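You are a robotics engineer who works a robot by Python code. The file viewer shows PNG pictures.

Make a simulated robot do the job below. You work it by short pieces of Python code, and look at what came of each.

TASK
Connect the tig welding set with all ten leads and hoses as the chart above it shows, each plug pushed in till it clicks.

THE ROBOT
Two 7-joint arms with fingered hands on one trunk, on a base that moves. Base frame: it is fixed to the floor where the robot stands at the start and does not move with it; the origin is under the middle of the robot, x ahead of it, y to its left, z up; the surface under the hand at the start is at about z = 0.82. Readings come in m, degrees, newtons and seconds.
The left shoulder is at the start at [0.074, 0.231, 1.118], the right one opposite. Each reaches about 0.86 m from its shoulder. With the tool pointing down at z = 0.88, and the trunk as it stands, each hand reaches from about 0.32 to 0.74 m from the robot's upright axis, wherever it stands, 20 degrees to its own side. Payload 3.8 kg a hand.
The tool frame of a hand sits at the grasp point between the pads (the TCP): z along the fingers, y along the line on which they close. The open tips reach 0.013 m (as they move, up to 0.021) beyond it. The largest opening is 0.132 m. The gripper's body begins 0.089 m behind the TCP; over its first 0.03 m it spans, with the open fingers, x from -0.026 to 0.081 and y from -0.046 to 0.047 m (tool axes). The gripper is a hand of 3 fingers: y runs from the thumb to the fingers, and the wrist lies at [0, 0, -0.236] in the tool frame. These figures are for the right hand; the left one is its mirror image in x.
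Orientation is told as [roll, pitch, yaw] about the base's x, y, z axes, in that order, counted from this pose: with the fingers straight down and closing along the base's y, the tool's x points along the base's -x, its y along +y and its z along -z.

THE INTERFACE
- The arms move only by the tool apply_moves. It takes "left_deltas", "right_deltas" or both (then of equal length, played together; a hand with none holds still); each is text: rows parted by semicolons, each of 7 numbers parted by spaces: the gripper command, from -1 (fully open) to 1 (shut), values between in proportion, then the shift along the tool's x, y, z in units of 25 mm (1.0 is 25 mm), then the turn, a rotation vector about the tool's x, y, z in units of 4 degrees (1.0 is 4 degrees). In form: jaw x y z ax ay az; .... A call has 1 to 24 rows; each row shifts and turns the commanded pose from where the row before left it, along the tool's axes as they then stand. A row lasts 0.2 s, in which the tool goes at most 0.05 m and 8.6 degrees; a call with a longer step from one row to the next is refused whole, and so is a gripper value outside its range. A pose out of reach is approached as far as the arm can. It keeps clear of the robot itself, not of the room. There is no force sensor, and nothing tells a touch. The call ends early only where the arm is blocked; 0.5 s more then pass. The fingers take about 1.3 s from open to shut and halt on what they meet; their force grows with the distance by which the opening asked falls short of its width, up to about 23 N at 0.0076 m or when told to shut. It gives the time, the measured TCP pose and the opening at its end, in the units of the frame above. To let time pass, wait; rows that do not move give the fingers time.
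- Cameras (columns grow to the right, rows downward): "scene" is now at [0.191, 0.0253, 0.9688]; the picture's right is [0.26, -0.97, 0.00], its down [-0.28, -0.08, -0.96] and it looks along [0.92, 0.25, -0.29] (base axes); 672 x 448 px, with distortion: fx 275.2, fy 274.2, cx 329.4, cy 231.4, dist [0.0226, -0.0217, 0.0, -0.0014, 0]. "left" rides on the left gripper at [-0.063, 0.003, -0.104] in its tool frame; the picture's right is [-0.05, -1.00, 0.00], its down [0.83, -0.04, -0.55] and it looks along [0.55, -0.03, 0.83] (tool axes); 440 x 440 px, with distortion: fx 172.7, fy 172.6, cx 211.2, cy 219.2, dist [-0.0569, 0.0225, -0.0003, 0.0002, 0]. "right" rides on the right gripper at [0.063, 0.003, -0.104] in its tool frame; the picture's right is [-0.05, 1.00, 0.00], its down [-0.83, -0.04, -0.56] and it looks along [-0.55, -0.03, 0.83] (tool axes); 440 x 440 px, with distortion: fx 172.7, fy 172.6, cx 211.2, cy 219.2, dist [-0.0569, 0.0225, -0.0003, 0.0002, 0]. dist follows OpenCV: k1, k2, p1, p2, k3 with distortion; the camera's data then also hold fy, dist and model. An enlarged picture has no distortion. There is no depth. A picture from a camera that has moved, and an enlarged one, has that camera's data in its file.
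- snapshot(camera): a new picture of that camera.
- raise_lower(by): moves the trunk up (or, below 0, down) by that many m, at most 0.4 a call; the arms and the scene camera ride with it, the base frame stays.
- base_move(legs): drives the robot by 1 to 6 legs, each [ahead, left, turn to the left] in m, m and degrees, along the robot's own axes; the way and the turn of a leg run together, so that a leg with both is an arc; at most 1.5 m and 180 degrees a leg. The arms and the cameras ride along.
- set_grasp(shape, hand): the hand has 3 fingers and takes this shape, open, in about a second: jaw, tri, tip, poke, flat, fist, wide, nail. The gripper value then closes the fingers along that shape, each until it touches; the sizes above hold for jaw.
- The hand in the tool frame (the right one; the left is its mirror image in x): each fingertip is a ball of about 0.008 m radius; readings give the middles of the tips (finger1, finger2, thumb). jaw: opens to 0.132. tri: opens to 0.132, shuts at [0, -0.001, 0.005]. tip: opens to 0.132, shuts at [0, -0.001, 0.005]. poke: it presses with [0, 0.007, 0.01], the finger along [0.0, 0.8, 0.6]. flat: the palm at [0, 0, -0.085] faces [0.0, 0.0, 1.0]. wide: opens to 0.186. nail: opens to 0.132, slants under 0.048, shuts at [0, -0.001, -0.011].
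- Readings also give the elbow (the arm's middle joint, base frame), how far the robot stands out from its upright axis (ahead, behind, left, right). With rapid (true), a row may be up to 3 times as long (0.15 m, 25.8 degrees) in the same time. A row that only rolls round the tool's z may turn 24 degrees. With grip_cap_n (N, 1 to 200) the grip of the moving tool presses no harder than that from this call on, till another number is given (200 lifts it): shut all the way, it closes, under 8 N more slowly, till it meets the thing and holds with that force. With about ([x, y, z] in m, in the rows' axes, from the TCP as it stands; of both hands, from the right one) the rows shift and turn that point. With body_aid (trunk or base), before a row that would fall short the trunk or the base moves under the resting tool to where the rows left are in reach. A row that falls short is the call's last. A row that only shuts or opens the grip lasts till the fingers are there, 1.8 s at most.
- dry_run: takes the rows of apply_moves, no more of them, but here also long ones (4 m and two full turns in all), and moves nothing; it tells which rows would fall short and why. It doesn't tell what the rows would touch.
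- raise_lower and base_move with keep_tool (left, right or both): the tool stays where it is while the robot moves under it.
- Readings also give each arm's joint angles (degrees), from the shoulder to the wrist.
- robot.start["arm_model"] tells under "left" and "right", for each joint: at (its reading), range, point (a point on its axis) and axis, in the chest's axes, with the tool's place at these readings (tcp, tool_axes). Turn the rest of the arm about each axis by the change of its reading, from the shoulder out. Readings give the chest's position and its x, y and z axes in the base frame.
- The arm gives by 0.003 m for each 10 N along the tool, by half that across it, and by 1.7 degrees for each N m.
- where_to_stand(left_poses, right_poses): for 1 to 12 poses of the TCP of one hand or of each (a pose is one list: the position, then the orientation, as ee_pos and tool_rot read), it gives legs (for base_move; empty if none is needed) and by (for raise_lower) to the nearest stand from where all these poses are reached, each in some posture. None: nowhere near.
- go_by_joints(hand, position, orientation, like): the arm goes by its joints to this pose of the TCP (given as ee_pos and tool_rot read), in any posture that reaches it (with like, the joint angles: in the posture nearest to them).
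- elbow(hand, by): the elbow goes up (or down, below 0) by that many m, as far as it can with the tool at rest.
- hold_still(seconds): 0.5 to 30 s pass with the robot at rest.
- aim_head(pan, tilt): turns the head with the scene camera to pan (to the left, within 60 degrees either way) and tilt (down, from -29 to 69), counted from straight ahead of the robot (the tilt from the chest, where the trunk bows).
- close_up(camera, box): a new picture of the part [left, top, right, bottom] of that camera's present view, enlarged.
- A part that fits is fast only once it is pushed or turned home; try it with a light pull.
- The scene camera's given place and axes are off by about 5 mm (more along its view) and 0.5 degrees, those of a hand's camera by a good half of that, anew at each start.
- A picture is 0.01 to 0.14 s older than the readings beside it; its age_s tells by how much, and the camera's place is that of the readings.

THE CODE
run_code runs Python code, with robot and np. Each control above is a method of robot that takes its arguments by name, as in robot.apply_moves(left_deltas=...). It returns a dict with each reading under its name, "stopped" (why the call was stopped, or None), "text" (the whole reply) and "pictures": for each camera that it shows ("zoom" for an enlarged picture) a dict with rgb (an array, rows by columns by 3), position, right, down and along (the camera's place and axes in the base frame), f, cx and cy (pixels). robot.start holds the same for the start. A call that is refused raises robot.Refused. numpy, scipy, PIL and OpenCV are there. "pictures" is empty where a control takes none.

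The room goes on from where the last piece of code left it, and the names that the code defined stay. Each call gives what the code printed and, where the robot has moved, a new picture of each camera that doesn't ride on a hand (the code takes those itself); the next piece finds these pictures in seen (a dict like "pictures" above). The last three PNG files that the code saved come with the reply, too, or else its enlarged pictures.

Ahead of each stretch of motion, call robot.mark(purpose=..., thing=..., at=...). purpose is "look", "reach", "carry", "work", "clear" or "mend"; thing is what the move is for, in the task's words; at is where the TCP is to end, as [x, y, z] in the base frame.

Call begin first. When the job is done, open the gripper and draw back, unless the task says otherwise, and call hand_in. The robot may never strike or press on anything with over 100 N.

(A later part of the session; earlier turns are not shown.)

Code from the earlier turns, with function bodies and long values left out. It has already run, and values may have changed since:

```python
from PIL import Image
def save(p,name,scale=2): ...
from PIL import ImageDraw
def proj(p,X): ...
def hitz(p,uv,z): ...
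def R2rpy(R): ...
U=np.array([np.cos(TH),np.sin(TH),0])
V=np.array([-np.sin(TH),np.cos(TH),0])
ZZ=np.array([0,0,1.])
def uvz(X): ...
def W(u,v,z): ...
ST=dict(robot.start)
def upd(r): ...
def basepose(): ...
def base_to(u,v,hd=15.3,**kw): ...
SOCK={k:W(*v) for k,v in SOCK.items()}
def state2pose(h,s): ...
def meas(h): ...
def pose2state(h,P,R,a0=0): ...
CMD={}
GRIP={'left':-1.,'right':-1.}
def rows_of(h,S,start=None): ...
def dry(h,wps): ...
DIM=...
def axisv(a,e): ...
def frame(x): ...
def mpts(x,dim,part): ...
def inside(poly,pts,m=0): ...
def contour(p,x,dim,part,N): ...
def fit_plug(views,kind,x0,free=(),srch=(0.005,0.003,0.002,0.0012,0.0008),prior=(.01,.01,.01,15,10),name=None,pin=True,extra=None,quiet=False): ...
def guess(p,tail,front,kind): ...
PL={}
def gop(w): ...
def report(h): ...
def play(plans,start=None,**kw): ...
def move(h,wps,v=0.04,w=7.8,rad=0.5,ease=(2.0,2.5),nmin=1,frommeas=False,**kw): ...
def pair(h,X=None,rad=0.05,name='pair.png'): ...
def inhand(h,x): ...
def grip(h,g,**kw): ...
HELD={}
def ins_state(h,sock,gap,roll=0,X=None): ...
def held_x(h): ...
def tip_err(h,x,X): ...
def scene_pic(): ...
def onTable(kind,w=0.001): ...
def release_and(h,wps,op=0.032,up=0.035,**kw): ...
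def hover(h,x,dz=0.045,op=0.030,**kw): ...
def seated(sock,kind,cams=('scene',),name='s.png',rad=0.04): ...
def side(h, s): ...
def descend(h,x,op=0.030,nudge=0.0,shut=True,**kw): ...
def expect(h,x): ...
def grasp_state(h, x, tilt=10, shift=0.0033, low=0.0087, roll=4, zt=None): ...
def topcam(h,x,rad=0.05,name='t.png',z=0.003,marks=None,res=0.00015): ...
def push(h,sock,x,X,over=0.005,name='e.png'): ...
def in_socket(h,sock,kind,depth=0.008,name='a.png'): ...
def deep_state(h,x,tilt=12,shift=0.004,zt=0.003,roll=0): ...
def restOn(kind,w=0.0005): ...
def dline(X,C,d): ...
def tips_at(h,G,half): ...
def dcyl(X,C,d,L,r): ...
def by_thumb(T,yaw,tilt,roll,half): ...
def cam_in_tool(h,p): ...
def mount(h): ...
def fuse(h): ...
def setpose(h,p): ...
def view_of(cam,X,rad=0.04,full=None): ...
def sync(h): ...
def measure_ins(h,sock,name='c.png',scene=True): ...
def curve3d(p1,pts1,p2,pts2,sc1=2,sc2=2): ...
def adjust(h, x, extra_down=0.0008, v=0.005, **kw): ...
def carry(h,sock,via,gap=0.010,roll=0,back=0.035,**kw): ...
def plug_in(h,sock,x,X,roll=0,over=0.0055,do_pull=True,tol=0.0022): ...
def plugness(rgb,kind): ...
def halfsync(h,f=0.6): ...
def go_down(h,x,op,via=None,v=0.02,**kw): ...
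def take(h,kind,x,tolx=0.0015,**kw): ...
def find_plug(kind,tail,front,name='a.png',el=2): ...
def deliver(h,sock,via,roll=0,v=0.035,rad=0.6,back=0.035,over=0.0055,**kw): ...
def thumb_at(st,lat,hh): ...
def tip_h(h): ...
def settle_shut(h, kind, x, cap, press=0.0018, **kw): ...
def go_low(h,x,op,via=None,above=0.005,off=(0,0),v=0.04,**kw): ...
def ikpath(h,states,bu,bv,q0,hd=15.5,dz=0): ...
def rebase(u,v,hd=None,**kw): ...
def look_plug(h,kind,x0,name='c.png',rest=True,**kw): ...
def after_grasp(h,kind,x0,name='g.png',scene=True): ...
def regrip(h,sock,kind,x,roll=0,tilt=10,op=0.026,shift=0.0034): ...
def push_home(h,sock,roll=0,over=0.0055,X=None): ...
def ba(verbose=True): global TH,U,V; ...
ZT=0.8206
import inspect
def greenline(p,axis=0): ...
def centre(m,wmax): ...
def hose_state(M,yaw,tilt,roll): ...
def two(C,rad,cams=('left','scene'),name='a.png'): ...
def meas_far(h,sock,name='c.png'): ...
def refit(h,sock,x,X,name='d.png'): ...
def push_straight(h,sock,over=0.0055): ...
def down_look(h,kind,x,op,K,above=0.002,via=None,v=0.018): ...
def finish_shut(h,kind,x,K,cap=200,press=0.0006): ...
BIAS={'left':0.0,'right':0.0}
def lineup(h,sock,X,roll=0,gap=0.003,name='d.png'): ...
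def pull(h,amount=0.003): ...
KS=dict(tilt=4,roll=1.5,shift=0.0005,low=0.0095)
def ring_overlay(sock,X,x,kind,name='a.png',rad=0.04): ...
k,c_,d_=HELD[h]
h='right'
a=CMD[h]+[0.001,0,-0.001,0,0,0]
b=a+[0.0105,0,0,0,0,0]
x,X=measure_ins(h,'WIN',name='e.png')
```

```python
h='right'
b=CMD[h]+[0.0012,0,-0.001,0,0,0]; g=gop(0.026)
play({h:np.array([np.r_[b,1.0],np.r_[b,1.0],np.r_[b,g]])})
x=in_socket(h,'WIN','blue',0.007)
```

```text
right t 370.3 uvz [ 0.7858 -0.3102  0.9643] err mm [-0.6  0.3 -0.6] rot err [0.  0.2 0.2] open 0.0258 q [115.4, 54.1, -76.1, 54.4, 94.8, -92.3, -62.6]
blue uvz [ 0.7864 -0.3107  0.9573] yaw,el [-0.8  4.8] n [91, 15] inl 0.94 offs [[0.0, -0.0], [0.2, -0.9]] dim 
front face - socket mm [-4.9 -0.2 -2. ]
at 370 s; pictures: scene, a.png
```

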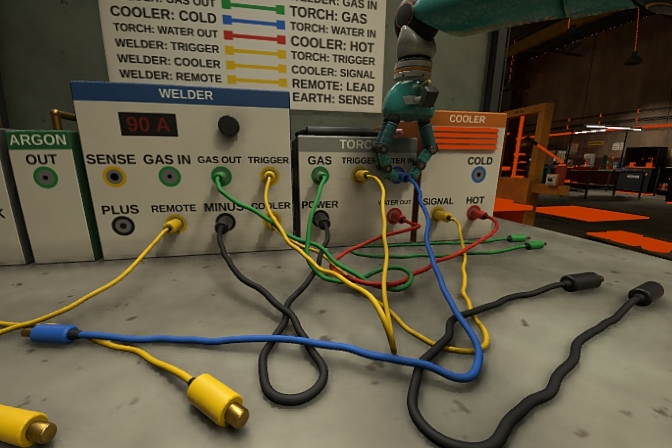

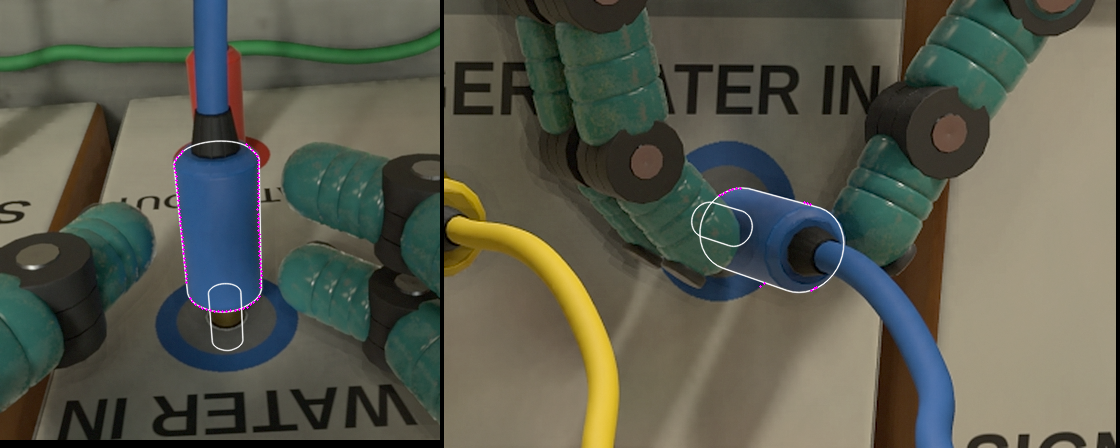

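```python
h='right'
x[0]-=0.0007; x[2]+=0.0009
x=regrip(h,'WIN','blue',x,roll=0,tilt=9)
BIAS[h]=0
if ST['right_opening']>0.010:
    x,X,ok=push_home(h,'WIN',0); print(ok)
```

```text
right t 372.5 uvz [ 0.7806 -0.3096  0.9614] err mm [-1.9  0.5  0.4] rot err [-0.   0.2  0.1] open 0.0116 q [112.9, 62.1, -75.1, 71.6, 90.1, -83.8, -53.4]
[[0.0125, 0.0144, 0.0064], [-0.0111, 0.0154, 0.0044], [0.0009, -0.0136, 0.0042]]
blue uvz [ 0.7861 -0.3102  0.9579] yaw,el [-0.7  5. ] n [91, 1, 40, 0] inl 0.9 offs [[0.0, -0.0], [0.3, -0.5]] dim 
in hand [-3.9  0.3  4.3] [-0.988  0.004  0.153]
right t 374.4 uvz [ 0.7896 -0.3106  0.9637] err mm [-3.8  0.1 -0.5] rot err [-0.   0.5  0.1] open 0.0123 q [114.3, 56.1, -75.1, 59.0, 92.6, -89.2, -61.0]
[[0.0123, 0.0144, 0.0045], [-0.0116, 0.0144, 0.005], [0.0002, -0.0126, 0.0036]]
blue uvz [ 0.7942 -0.31    0.9598] yaw,el [-1.1  0.6] n [86, 0, 9, 0] inl 0.86 offs [[0.0, -0.0], [0.0, -0.8]] dim 
ring (np.float64(16.54), 25) vs model [0.2 0.3 1. ] | tip-socket mm [17.8 -0.2 -1.7] in hand [-3.6  0.5  3.9] [-0.991 -0.016  0.136]
right t 375.3 uvz [ 0.7891 -0.3105  0.9625] err mm [ 2.   0.1 -1.7] rot err [-0.1  0.   0. ] open 0.0123 q [115.3, 57.5, -77.2, 61.3, 93.8, -87.8, -59.8]
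hand came back mm 1.0
blue uvz [ 0.793  -0.3102  0.96  ] yaw,el [-0.9 -0.1] n [85, 0, 13, 0] inl 0.8 offs [[0.0, -0.0], [0.1, -0.8]] dim 
ring (np.float64(15.95), 27) vs model [0. 0. 0.] | tip-socket mm [16.8 -0.  -0.9] in hand [-3.9  0.5  3.4] [-0.987 -0.013  0.157]
True
at 375 s; pictures: scene, g.png, e.png, f.png
```

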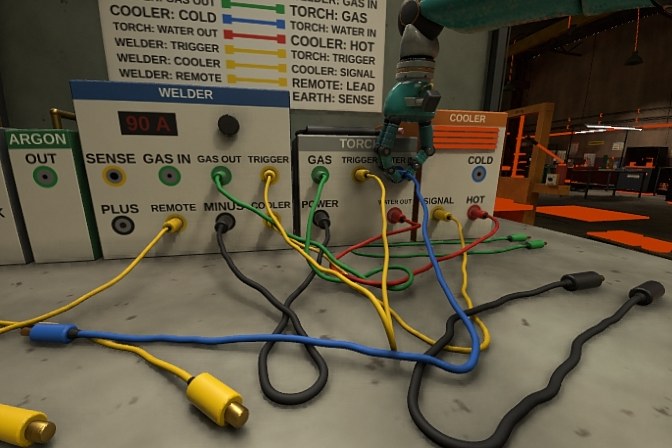

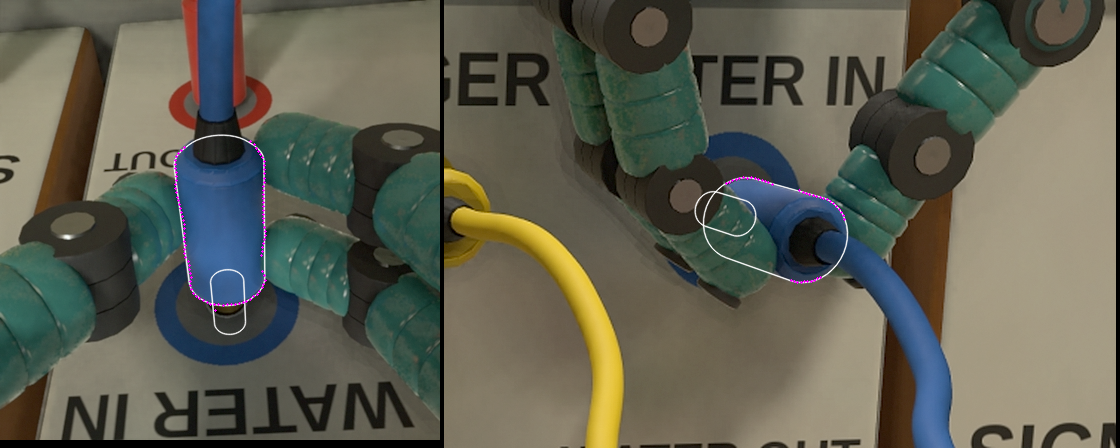

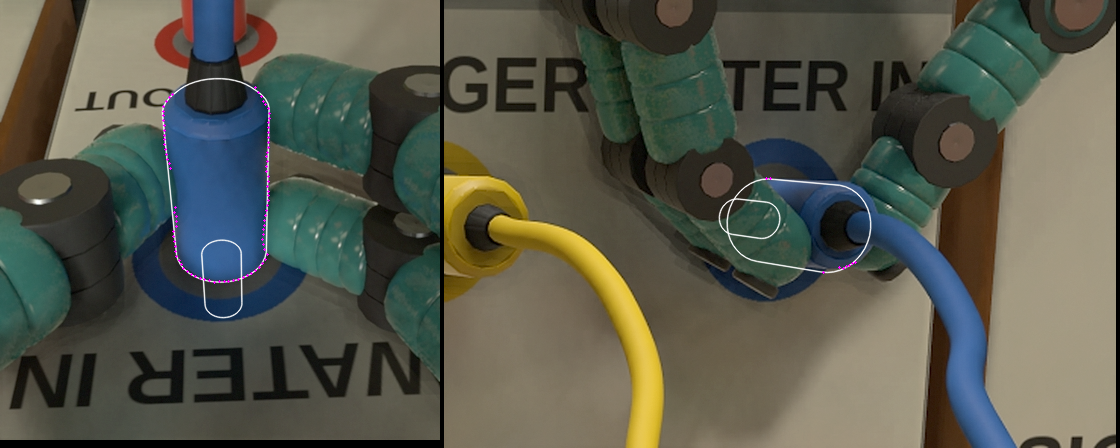

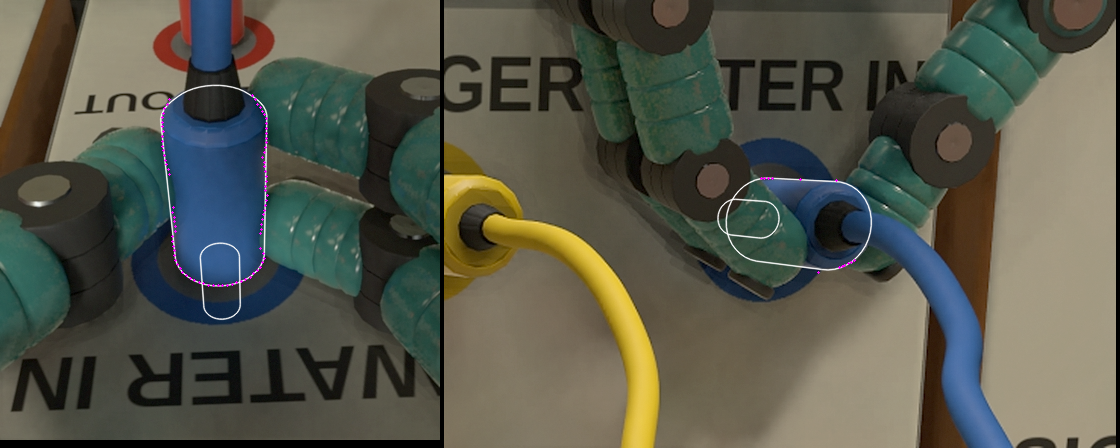

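```python
h='right'
halfsync(h)
wait=[0.62,-0.27,1.05,-60,4,0]
robot.mark(purpose="clear",thing="blue plug in torch WATER IN",at=W(*wait[:3]).tolist())
release_and(h,[[0.72,-0.30,1.02,-8,8,0],wait],op=0.026,up=0.03,v=0.04,rad=0.6); HELD.pop(h,None)
seated('WIN','blue')
s=scene_pic(); save(s,'a.png',2)
```

```text
right t 379.1 uvz [ 0.6196 -0.2694  1.0491] err mm [-0.4  0.6 -0.9] rot err [-0.1  0.2  0.1] open 0.0246 q [126.1, 71.2, -75.8, 97.6, 107.3, -102.1, 26.1]
WIN gap mm -1.6 ring 47
at 379 s; pictures: scene, s.png, a.png
```

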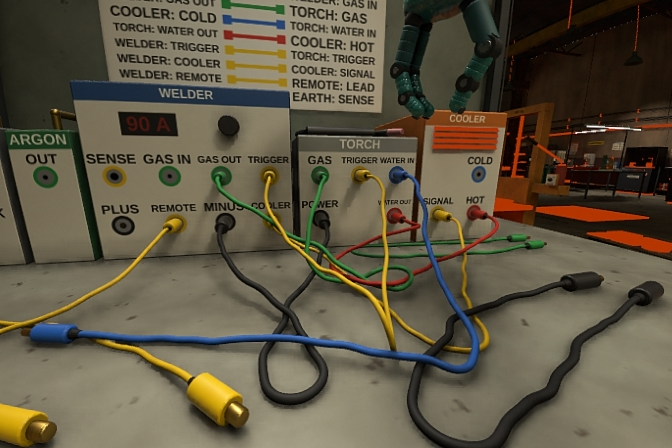

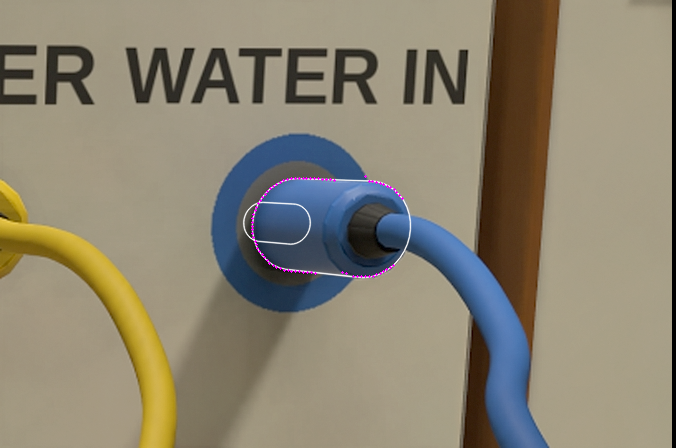

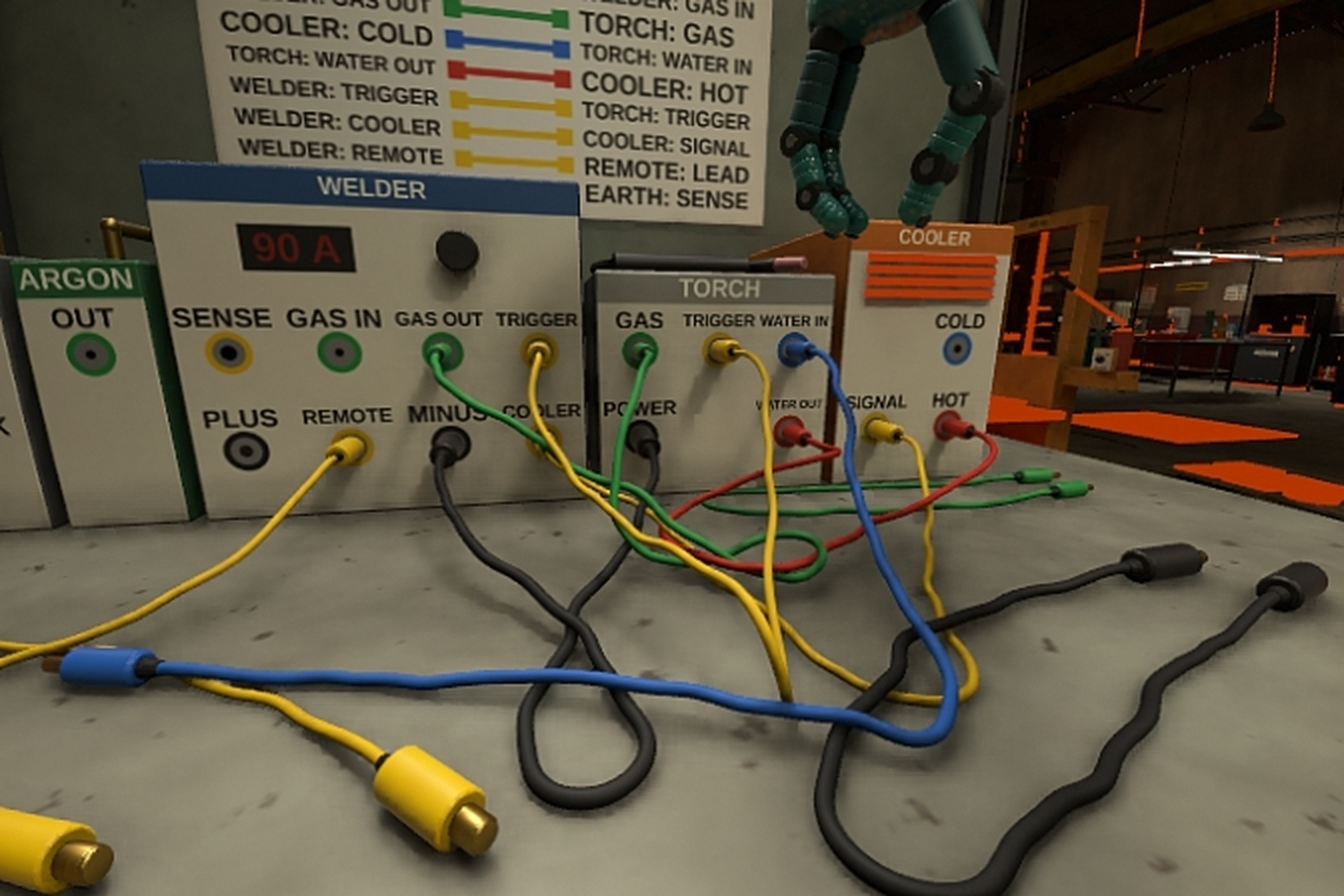

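```python
h='left'
x=find_plug('blue',(70,334),(31,333)); PL['bB']=x
halfsync(h)
Hh=hover(h,x,dz=0.035,op=0.025,**KS)
wps=[[0.58,0.22,0.94,20,4,-1],Hh]
dry(h,wps+[grasp_state(h,x,**KS)])
robot.mark(purpose="reach",thing="second plug of the blue hose",at=W(*grasp_state(h,x,**KS)[:3]).tolist())
move(h,wps,v=0.04,w=8.2,rad=0.6)
x=look_plug(h,'blue',x); PL['bB']=x
topcam(h,x,rad=0.06,marks=(grasp_state(h,x,**KS),0.025),z=0.004)
```

```text
blue uvz [0.5707 0.128  0.8292] yaw,el [75.4 -0.5] n [74, 13] inl 0.99 offs [[0.1, 0.1]] dim 
every row is in reach
left fingertips at the last pose, as now bent (base frame): [[0.536, 0.271, 0.829], [0.536, 0.294, 0.831], [0.489, 0.281, 0.83]]
left t 383.5 uvz [0.5698 0.1264 0.8706] err mm [-0.5 -0.8  0.2] rot err [ 0.1 -0.1 -0.1] open 0.0249 q [105.4, 68.9, -76.1, 117.6, 90.3, -86.6, 57.6]
blue uvz [0.5705 0.1267 0.8286] yaw,el [76.5 -1. ] n [95, 29, 69, 7] inl 0.99 offs [[0.0, -0.0], [-0.5, -0.3]] dim 
in tool [-2.9 -0.  41.3] [ 0.996 -0.022  0.089]
at 384 s; pictures: scene, a.png, c.png, t.png
```

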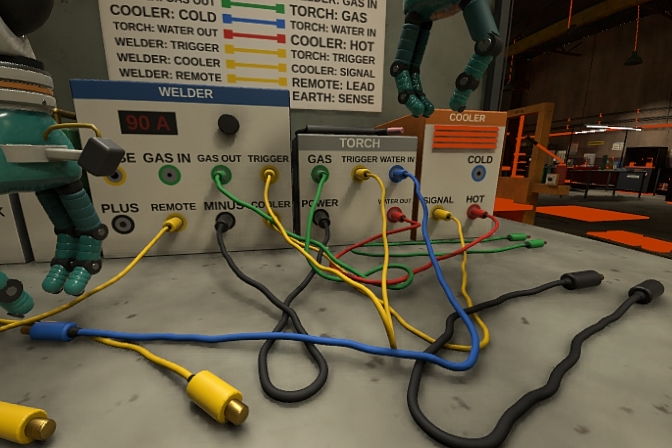

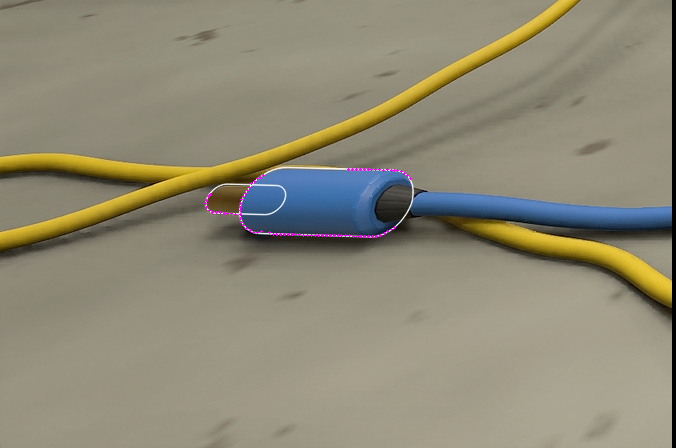

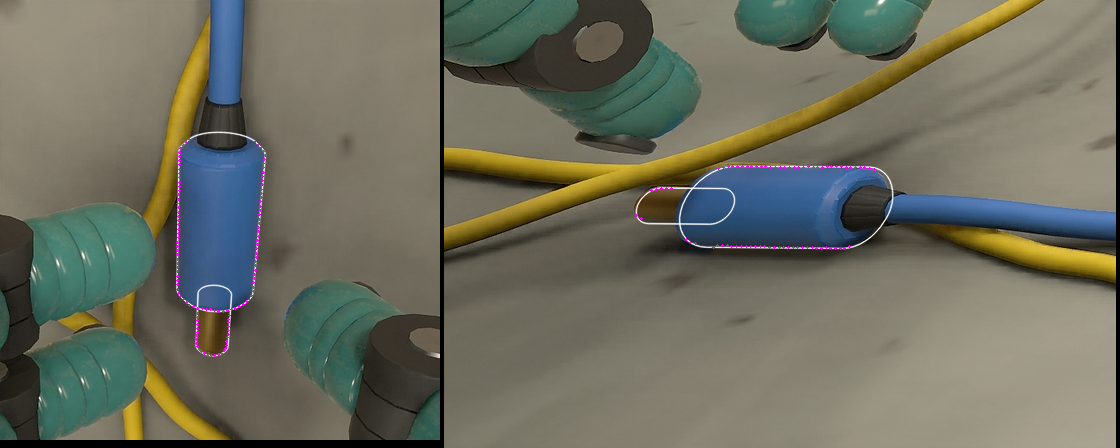

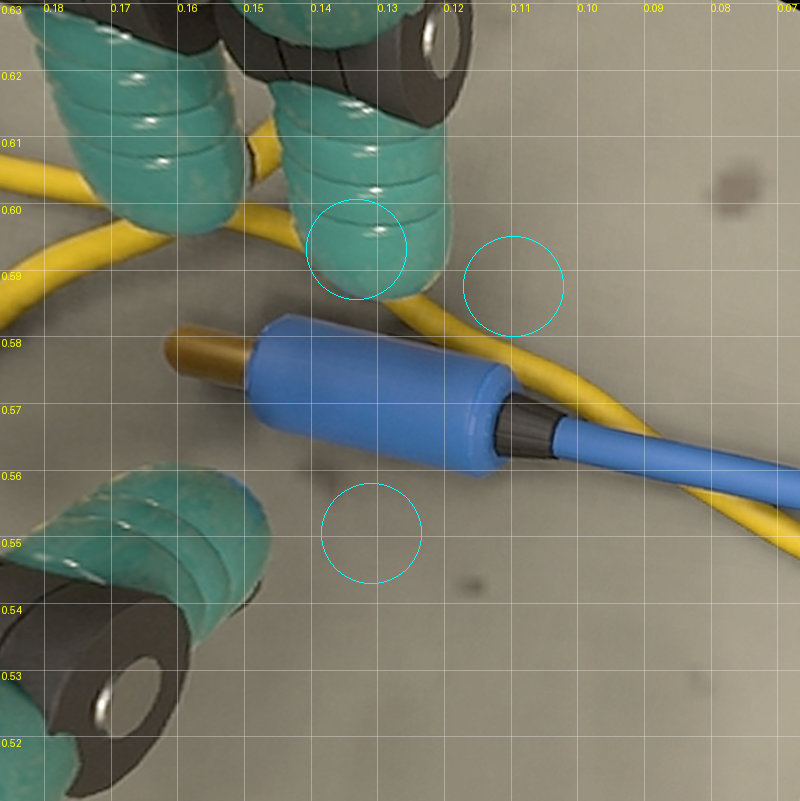

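```python
h='left'
halfsync(h); G=grasp_state(h,x,**KS); g=gop(0.025)
n=np.array([-np.sin(np.radians(x[3])),np.cos(np.radians(x[3])),0,0,0,0])   # toward the thumb
up=np.array([0,0,1,0,0,0.])
move(h,[list(G+up*0.02)+[g],list(G+up*0.0058)+[g],list(G+up*0.0055+n*0.018)+[g],list(G+up*0.003+n*0.023)+[g]],v=0.008,rad=0.3,ease=(1.5,2))
x1=x.copy(); x1[:2]+=n[:2]*0.019
x=look_plug(h,'blue',x1); print(tip_h(h))
topcam(h,x,rad=0.05,marks=(pose2state(h,*meas(h),a0=76),0.025),z=0.004)
```

```text
left t 385.6 uvz [0.5485 0.1322 0.8387] err mm [0.6 1.  0.3] rot err [ 0.   0.2 -0. ] open 0.0249 q [101.4, 69.8, -77.3, 121.9, 86.4, -84.1, 61.7]
blue uvz [0.5518 0.1308 0.829 ] yaw,el [85.9 -0.8] n [95, 26, 85, 3] inl 0.99 offs [[-0.0, -0.0], [-0.4, 0.2]] dim 
in tool [-2.1  3.6  9.7] [ 0.983 -0.164  0.079]
[0.013  0.015  0.0136]
at 386 s; pictures: scene, c.png, t.png
```

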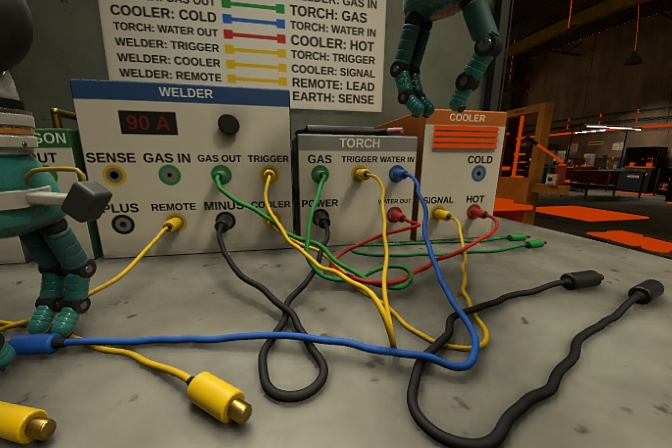

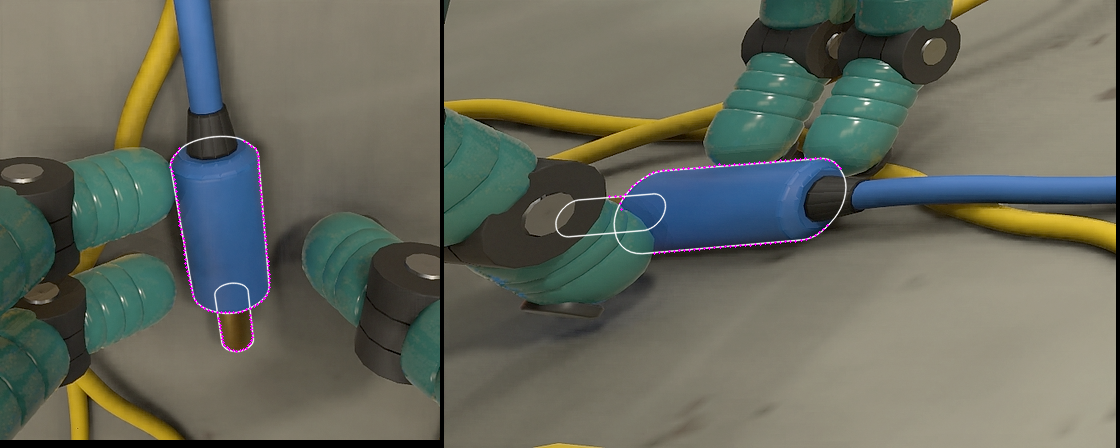

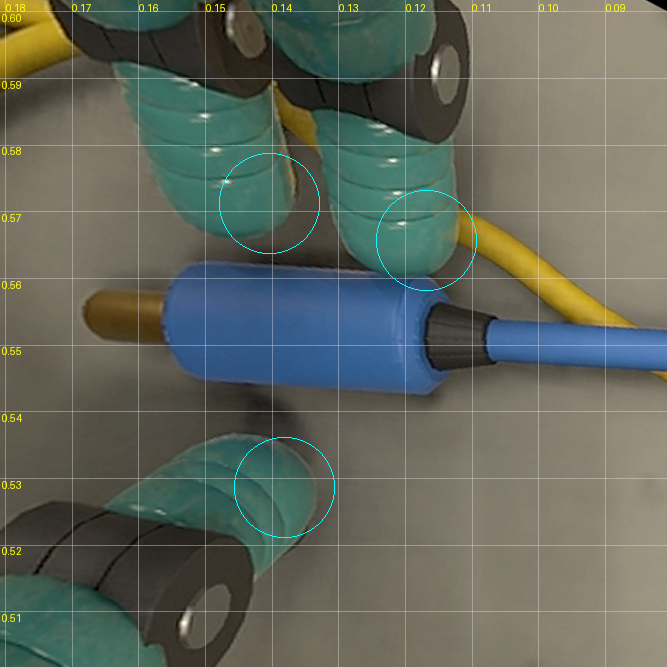

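```python
h='left'
x1=x.copy(); x1[0]-=0.007; x1[3]=88
G=grasp_state(h,x1,**dict(KS,shift=0.0)); now=pose2state(h,*meas(h),a0=80); T=CMD[h]+(G-now)+[-0.003,0,0,0,0,0]
a=T.copy(); a[2]=CMD[h][2]
move(h,[a,T+[0.001,0,0.0005,0,0,0]],v=0.004,w=4,rad=0.4,ease=(1,1.5))
x=look_plug(h,'blue',x1); print(tip_h(h))
```

```text
left t 386.8 uvz [0.5426 0.1282 0.837 ] err mm [ 0.6 -0.5  1.4] rot err [-0.   0.1  0.1] open 0.0249 q [100.9, 69.2, -77.0, 122.5, 86.2, -84.9, 74.6]
blue uvz [0.5479 0.1294 0.829 ] yaw,el [88.6 -0.6] n [95, 26, 65, 0] inl 0.96 offs [[-0.0, -0.0], [-0.8, 0.4]] dim 
in tool [-0.1  4.7  7.9] [ 0.997 -0.008  0.08 ]
[0.0112 0.0132 0.0116]
at 387 s; pictures: scene, c.png
```

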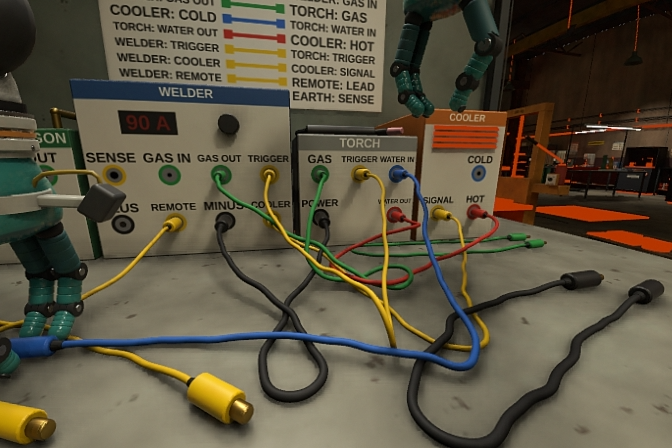

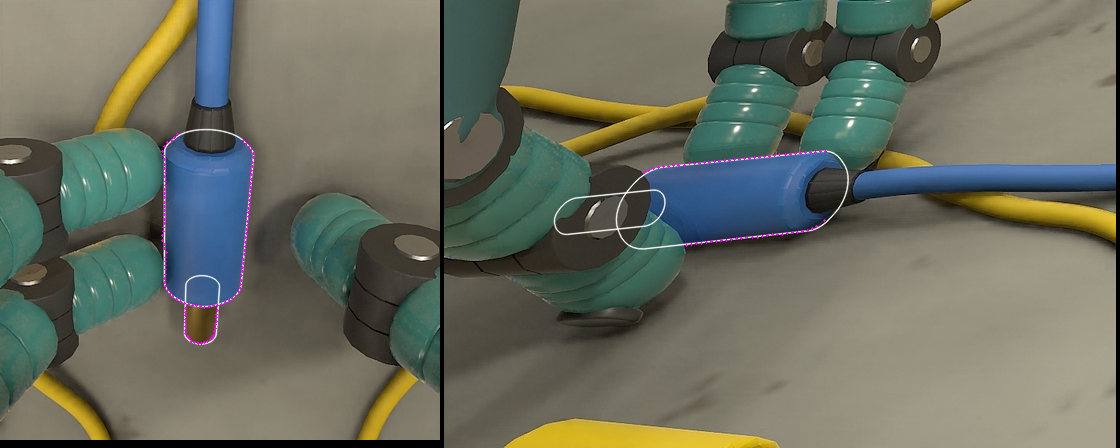

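```python
h='left'
b=CMD[h]+[0.0005,0.0005,-0.0028,0,0,-0.5]
play({h:np.array([np.r_[(b+CMD[h])/2,GRIP[h]],np.r_[b,GRIP[h]],np.r_[b,GRIP[h]],np.r_[b,1.0]])},grip_cap_n=13)
x=after_grasp(h,'blue',expect(h,x)); print(tip_h(h))
```

```text
left t 388.7 uvz [0.544  0.1291 0.8356] err mm [ 1.5 -0.   2.8] rot err [-0.3 -0.4  0.3] open 0.0106 q [100.6, 69.4, -76.9, 123.0, 85.0, -84.3, 75.0]
[[-0.0121, 0.0165, 0.0046], [0.0124, 0.0143, 0.0068], [-0.0003, -0.0137, 0.004]]
blue uvz [0.5456 0.129  0.8282] yaw,el [93.  -0.8] n [66, 26, 30, 0] inl 0.93 offs [[-0.0, -0.0], [-1.0, -0.6]] dim 
in hand [-0.2  1.   7.1] [ 0.994 -0.082  0.074]
[0.01   0.0093 0.01  ]
at 389 s; pictures: scene, g.png
```

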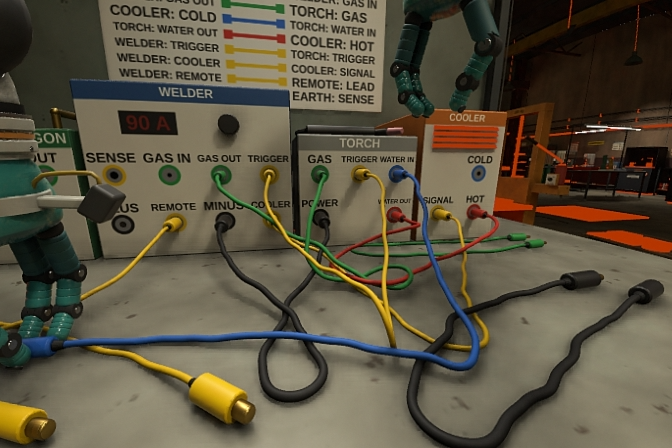

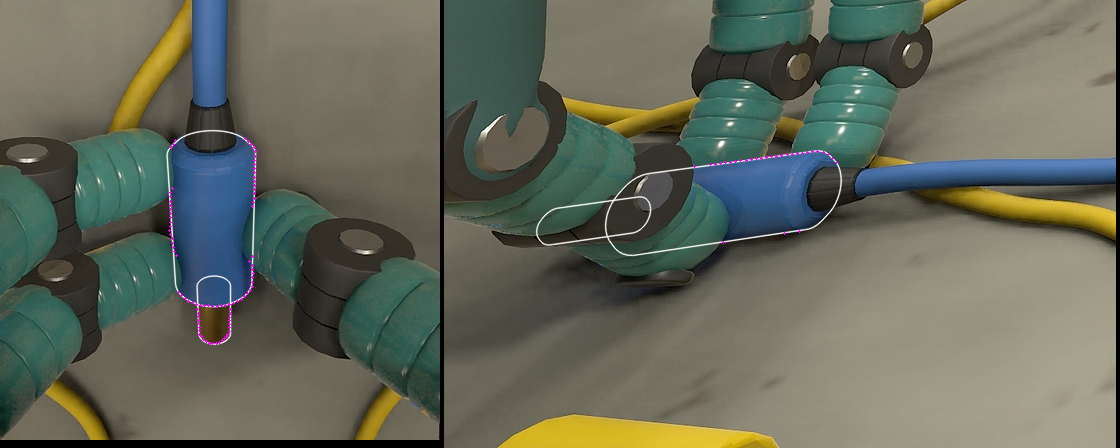

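```python
h='left'
robot.mark(purpose="carry",thing="blue plug to cooler COLD",at=W(*ins_state(h,'COLD',0,0)[:3]).tolist())
c=CMD[h].copy()
wps=[[c[0],c[1],0.85,88,4,-2],[0.53,0.11,0.93,80,2,-2],[0.48,0.05,1.09,25,4,0]]
dry(h,wps)
move(h,wps,v=0.026,w=6,rad=0.6,ease=(4,3))
print(ST['left_fingertips'])
x=after_grasp(h,'blue',held_x(h),scene=False)
save(scene_pic(),'a.png',1.5)
r=upd(robot.aim_head(pan=-60,tilt=35)); s=scene_pic(); save(s,'b.png',2); print(s['position'],uvz(s['position']))
```

```text
every row is in reach
left fingertips at the last pose, as now bent (base frame): [[0.45, 0.162, 1.082], [0.466, 0.179, 1.083], [0.44, 0.191, 1.084]]
left t 392.6 uvz [0.4803 0.0502 1.0899] err mm [ 0.3  0.2 -0.1] rot err [-0.3  0.1 -0.1] open 0.0105 q [131.8, 63.3, -62.1, 117.3, 120.1, -104.0, 23.8]
[[-0.0121, 0.0165, 0.0046], [0.0119, 0.0132, 0.006], [0.0005, -0.0139, 0.0042]]
[[-0.0121, 0.0165, 0.0046], [0.0119, 0.0132, 0.006], [0.0005, -0.0139, 0.0042]]
blue uvz [0.4807 0.0496 1.0822] yaw,el [30.1  0.8] n [65, 26] inl 0.97 offs [[0.0, -0.0]] dim 
in hand [-0.2  0.9  7.3] [ 0.994 -0.092  0.052]
[ 0.2947 -0.0394  0.9448] [ 0.272  -0.1201  0.9448]
at 394 s; pictures: scene, g.png, a.png, b.png
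```

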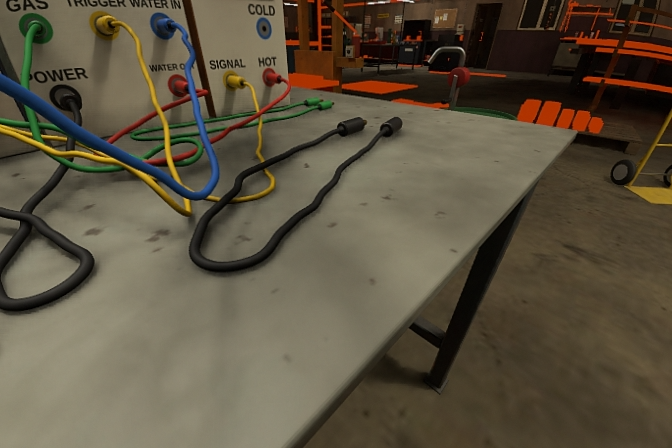

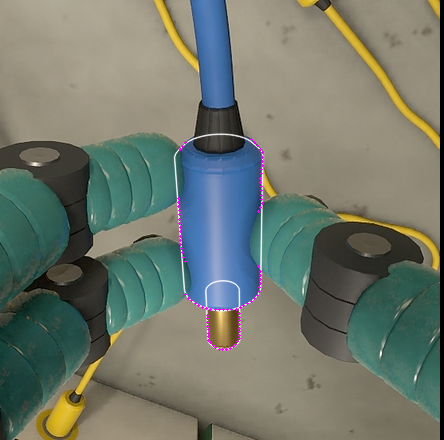

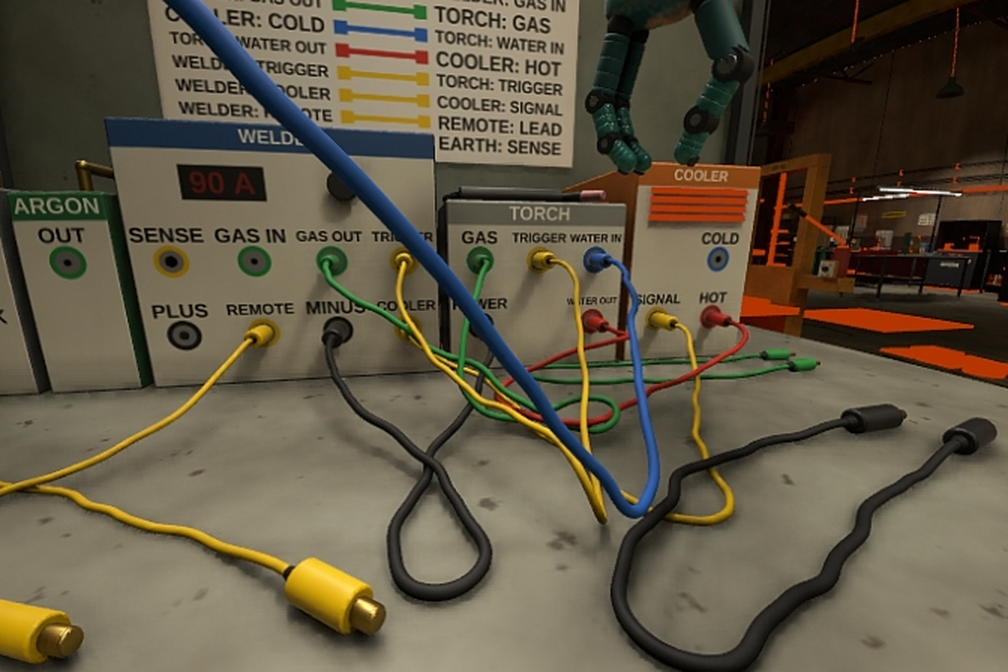

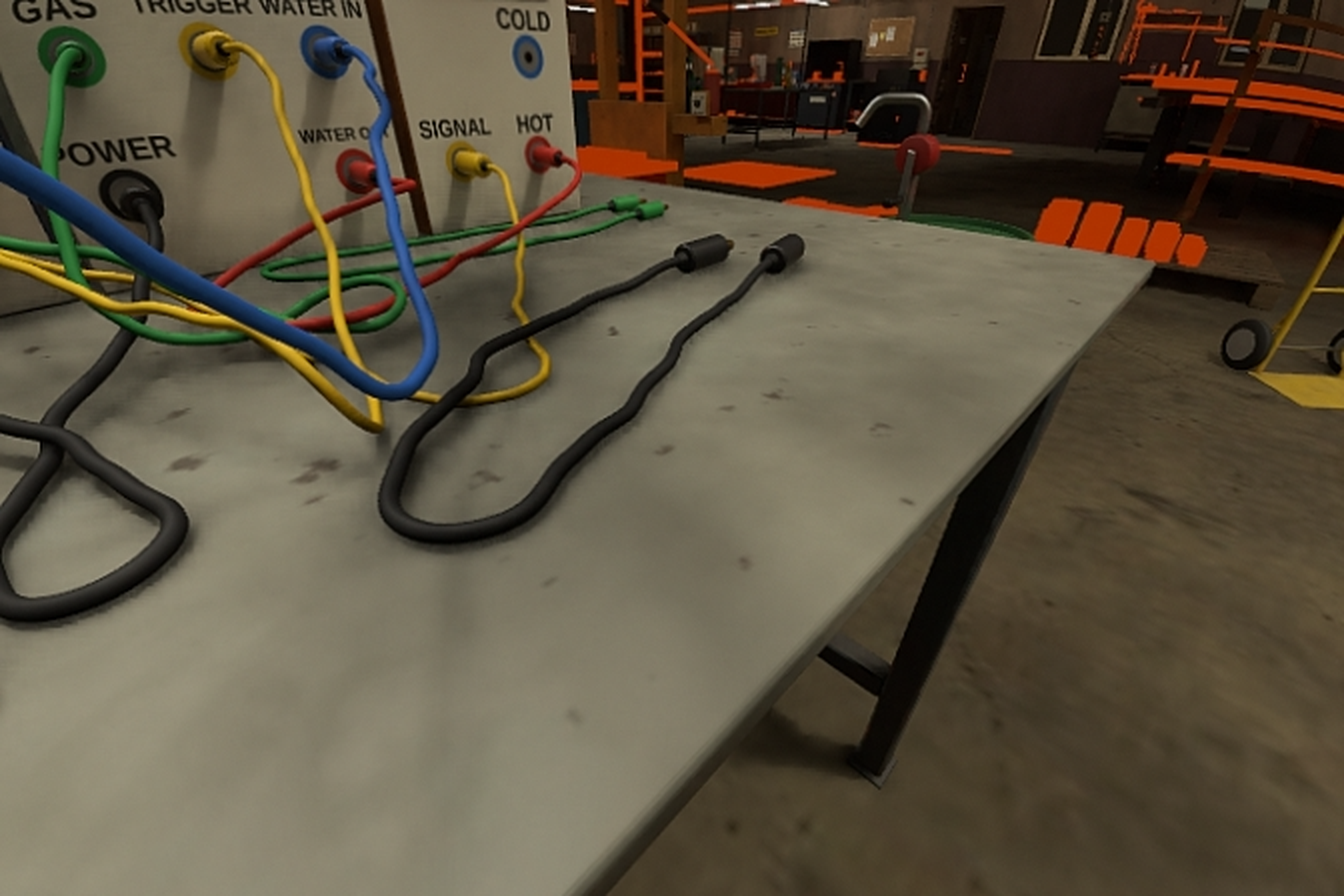

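```python
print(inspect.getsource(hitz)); 
for q in [(850,762),(880,787),(897,760)]: print(uvz(hitz(s,np.array(q)/2,0.0)).round(3))
print('corner',uvz(hitz(s,np.array((1155,263))/2,ZT)).round(3))
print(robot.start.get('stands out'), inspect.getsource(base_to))
r=upd(robot.aim_head(pan=-60,tilt=69)); s2=scene_pic(); save(s2,'b.png',2); print(uvz(s2['position']))
```

```text
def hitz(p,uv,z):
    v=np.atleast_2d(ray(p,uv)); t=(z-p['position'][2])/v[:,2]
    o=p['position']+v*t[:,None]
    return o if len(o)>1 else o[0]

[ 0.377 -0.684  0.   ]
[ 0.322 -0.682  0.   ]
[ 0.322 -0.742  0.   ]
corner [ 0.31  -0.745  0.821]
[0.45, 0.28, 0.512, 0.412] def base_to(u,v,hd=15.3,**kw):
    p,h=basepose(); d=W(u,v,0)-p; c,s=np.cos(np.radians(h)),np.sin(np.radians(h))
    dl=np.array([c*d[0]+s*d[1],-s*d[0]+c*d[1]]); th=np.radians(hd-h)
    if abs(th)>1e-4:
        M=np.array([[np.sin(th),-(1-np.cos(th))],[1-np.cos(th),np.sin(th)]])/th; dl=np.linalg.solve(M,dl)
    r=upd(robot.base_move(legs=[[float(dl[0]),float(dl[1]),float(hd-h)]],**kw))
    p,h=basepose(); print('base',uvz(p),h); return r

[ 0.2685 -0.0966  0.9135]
at 395 s; pictures: scene, b.png
```

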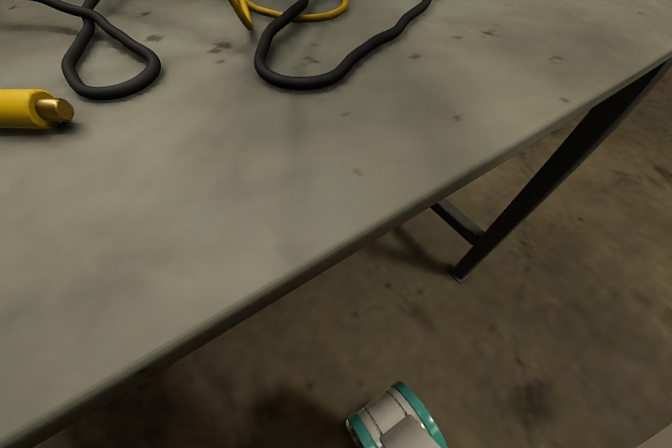

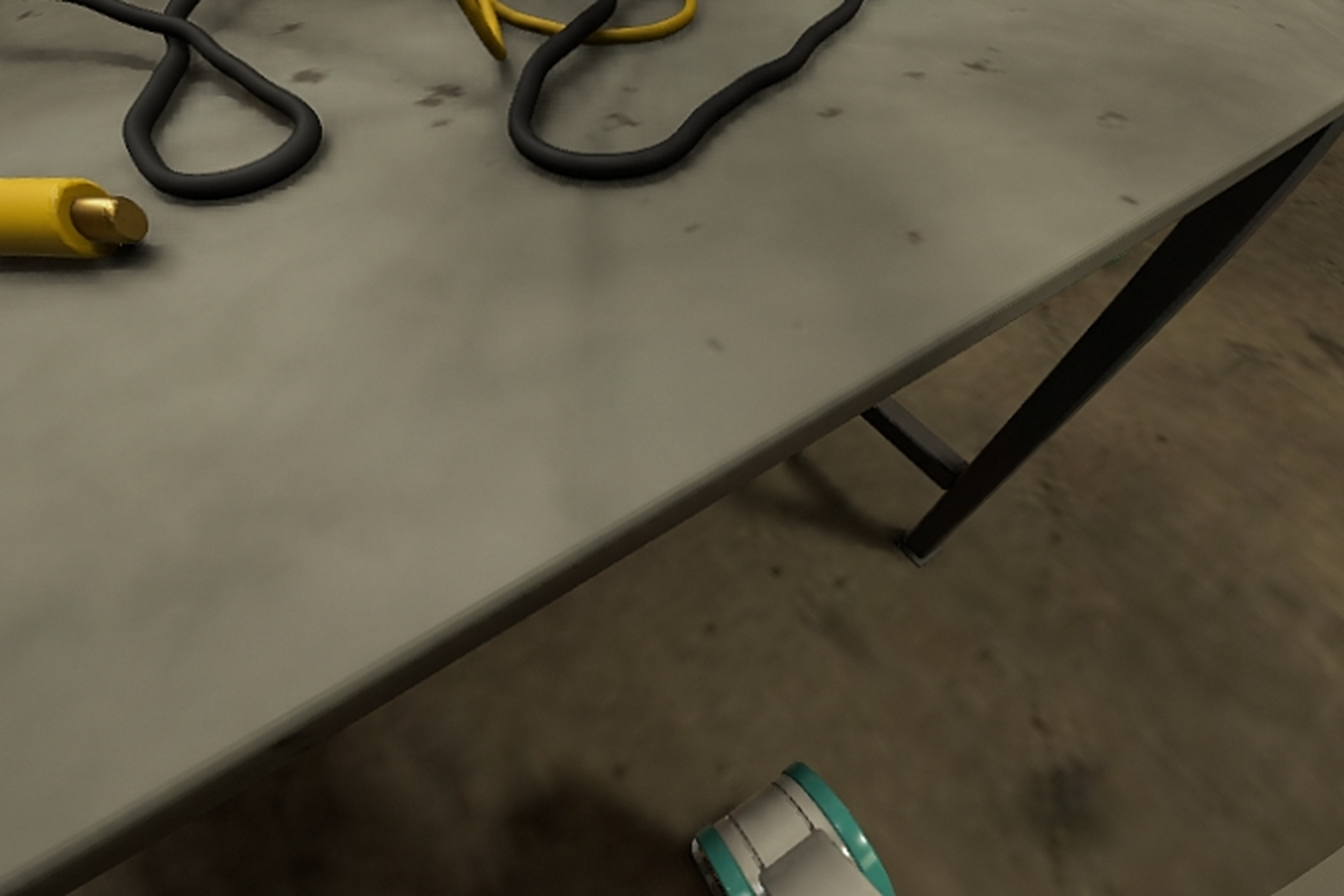

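```python
pb,hb=basepose(); pb=uvz(pb); print(pb,hb)
for q in [(200,890),(500,890),(700,890),(800,765),(900,890),(1100,890),(1290,890),(1340,850)]:
    print(q,[ (uvz(hitz(s2,np.array(q)/2,z))-pb)[:2].round(3).tolist() for z in (0.0,0.15,0.3,0.5)])
print(robot.where_to_stand(left_poses=[list(np.r_[state2pose('left',s_)[0],R2rpy(state2pose('left',s_)[1])]) for s_ in [np.array([0.79,-0.489,0.963,0,13,0]),np.array([0.73,-0.565,0.835,-90,4,0])]])['text'])
```

```text
[ 0.1138 -0.0591  0.    ] 16.4
(200, 890) [[0.422, 0.512], [0.378, 0.422], [0.334, 0.332], [0.276, 0.211]]
(500, 890) [[0.205, 0.179], [0.197, 0.144], [0.189, 0.108], [0.178, 0.061]]
(700, 890) [[0.059, -0.038], [0.075, -0.038], [0.091, -0.038], [0.112, -0.038]]
(800, 765) [[0.095, -0.244], [0.105, -0.21], [0.115, -0.176], [0.128, -0.131]]
(900, 890) [[-0.087, -0.256], [-0.048, -0.22], [-0.008, -0.184], [0.045, -0.136]]
(1100, 890) [[-0.24, -0.475], [-0.176, -0.403], [-0.111, -0.331], [-0.024, -0.236]]
(1290, 890) [[-0.414, -0.695], [-0.321, -0.587], [-0.227, -0.479], [-0.103, -0.335]]
(1340, 850) [[-0.445, -0.807], [-0.347, -0.68], [-0.248, -0.554], [-0.117, -0.386]]
legs: [[0.075, -0.3, 0.0], [0.0, 0.0, -30.0]]
by: 0.0
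at 395 s; pictures: scene
```

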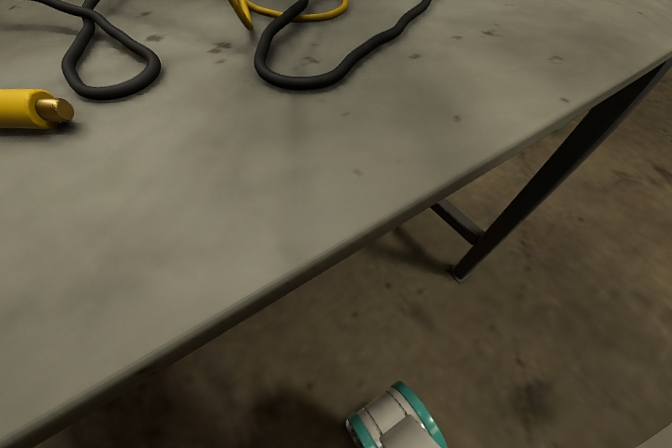

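```python
r=upd(robot.aim_head(pan=-8,tilt=15))
robot.mark(purpose="carry",thing="blue plug to cooler COLD",at=W(0.568,-0.373,1.09).tolist())
r=rebase(0.19,-0.43,hd=8.2); print(r['stopped'], ST['left_opening'],ST['left_fingertips']); print(CMD)
x=after_grasp('left','blue',held_x('left'),scene=False)
s=scene_pic(); save(s,'a.png',2)
```

```text
base [ 0.1904 -0.4304  0.    ] 8.3
None 0.0105 [[-0.0124, 0.015, 0.0052], [0.0119, 0.0132, 0.006], [0.0005, -0.0139, 0.0042]]
{'right': array([  0.6637,  -0.7131,   1.0482, -67.8152,   4.0122,  -0.2425]), 'left': array([ 0.5723, -0.3764,  1.09  , 16.872 ,  3.7864,  0.0358])}
[[-0.0124, 0.015, 0.0052], [0.0119, 0.0132, 0.006], [0.0005, -0.0139, 0.0042]]
blue uvz [ 0.5728 -0.377   1.0825] yaw,el [21.1  1. ] n [63, 26] inl 0.98 offs [[0.0, 0.0]] dim 
in hand [-0.1  0.8  7.5] [ 0.996 -0.074  0.049]
at 400 s; pictures: scene, g.png, a.png
```

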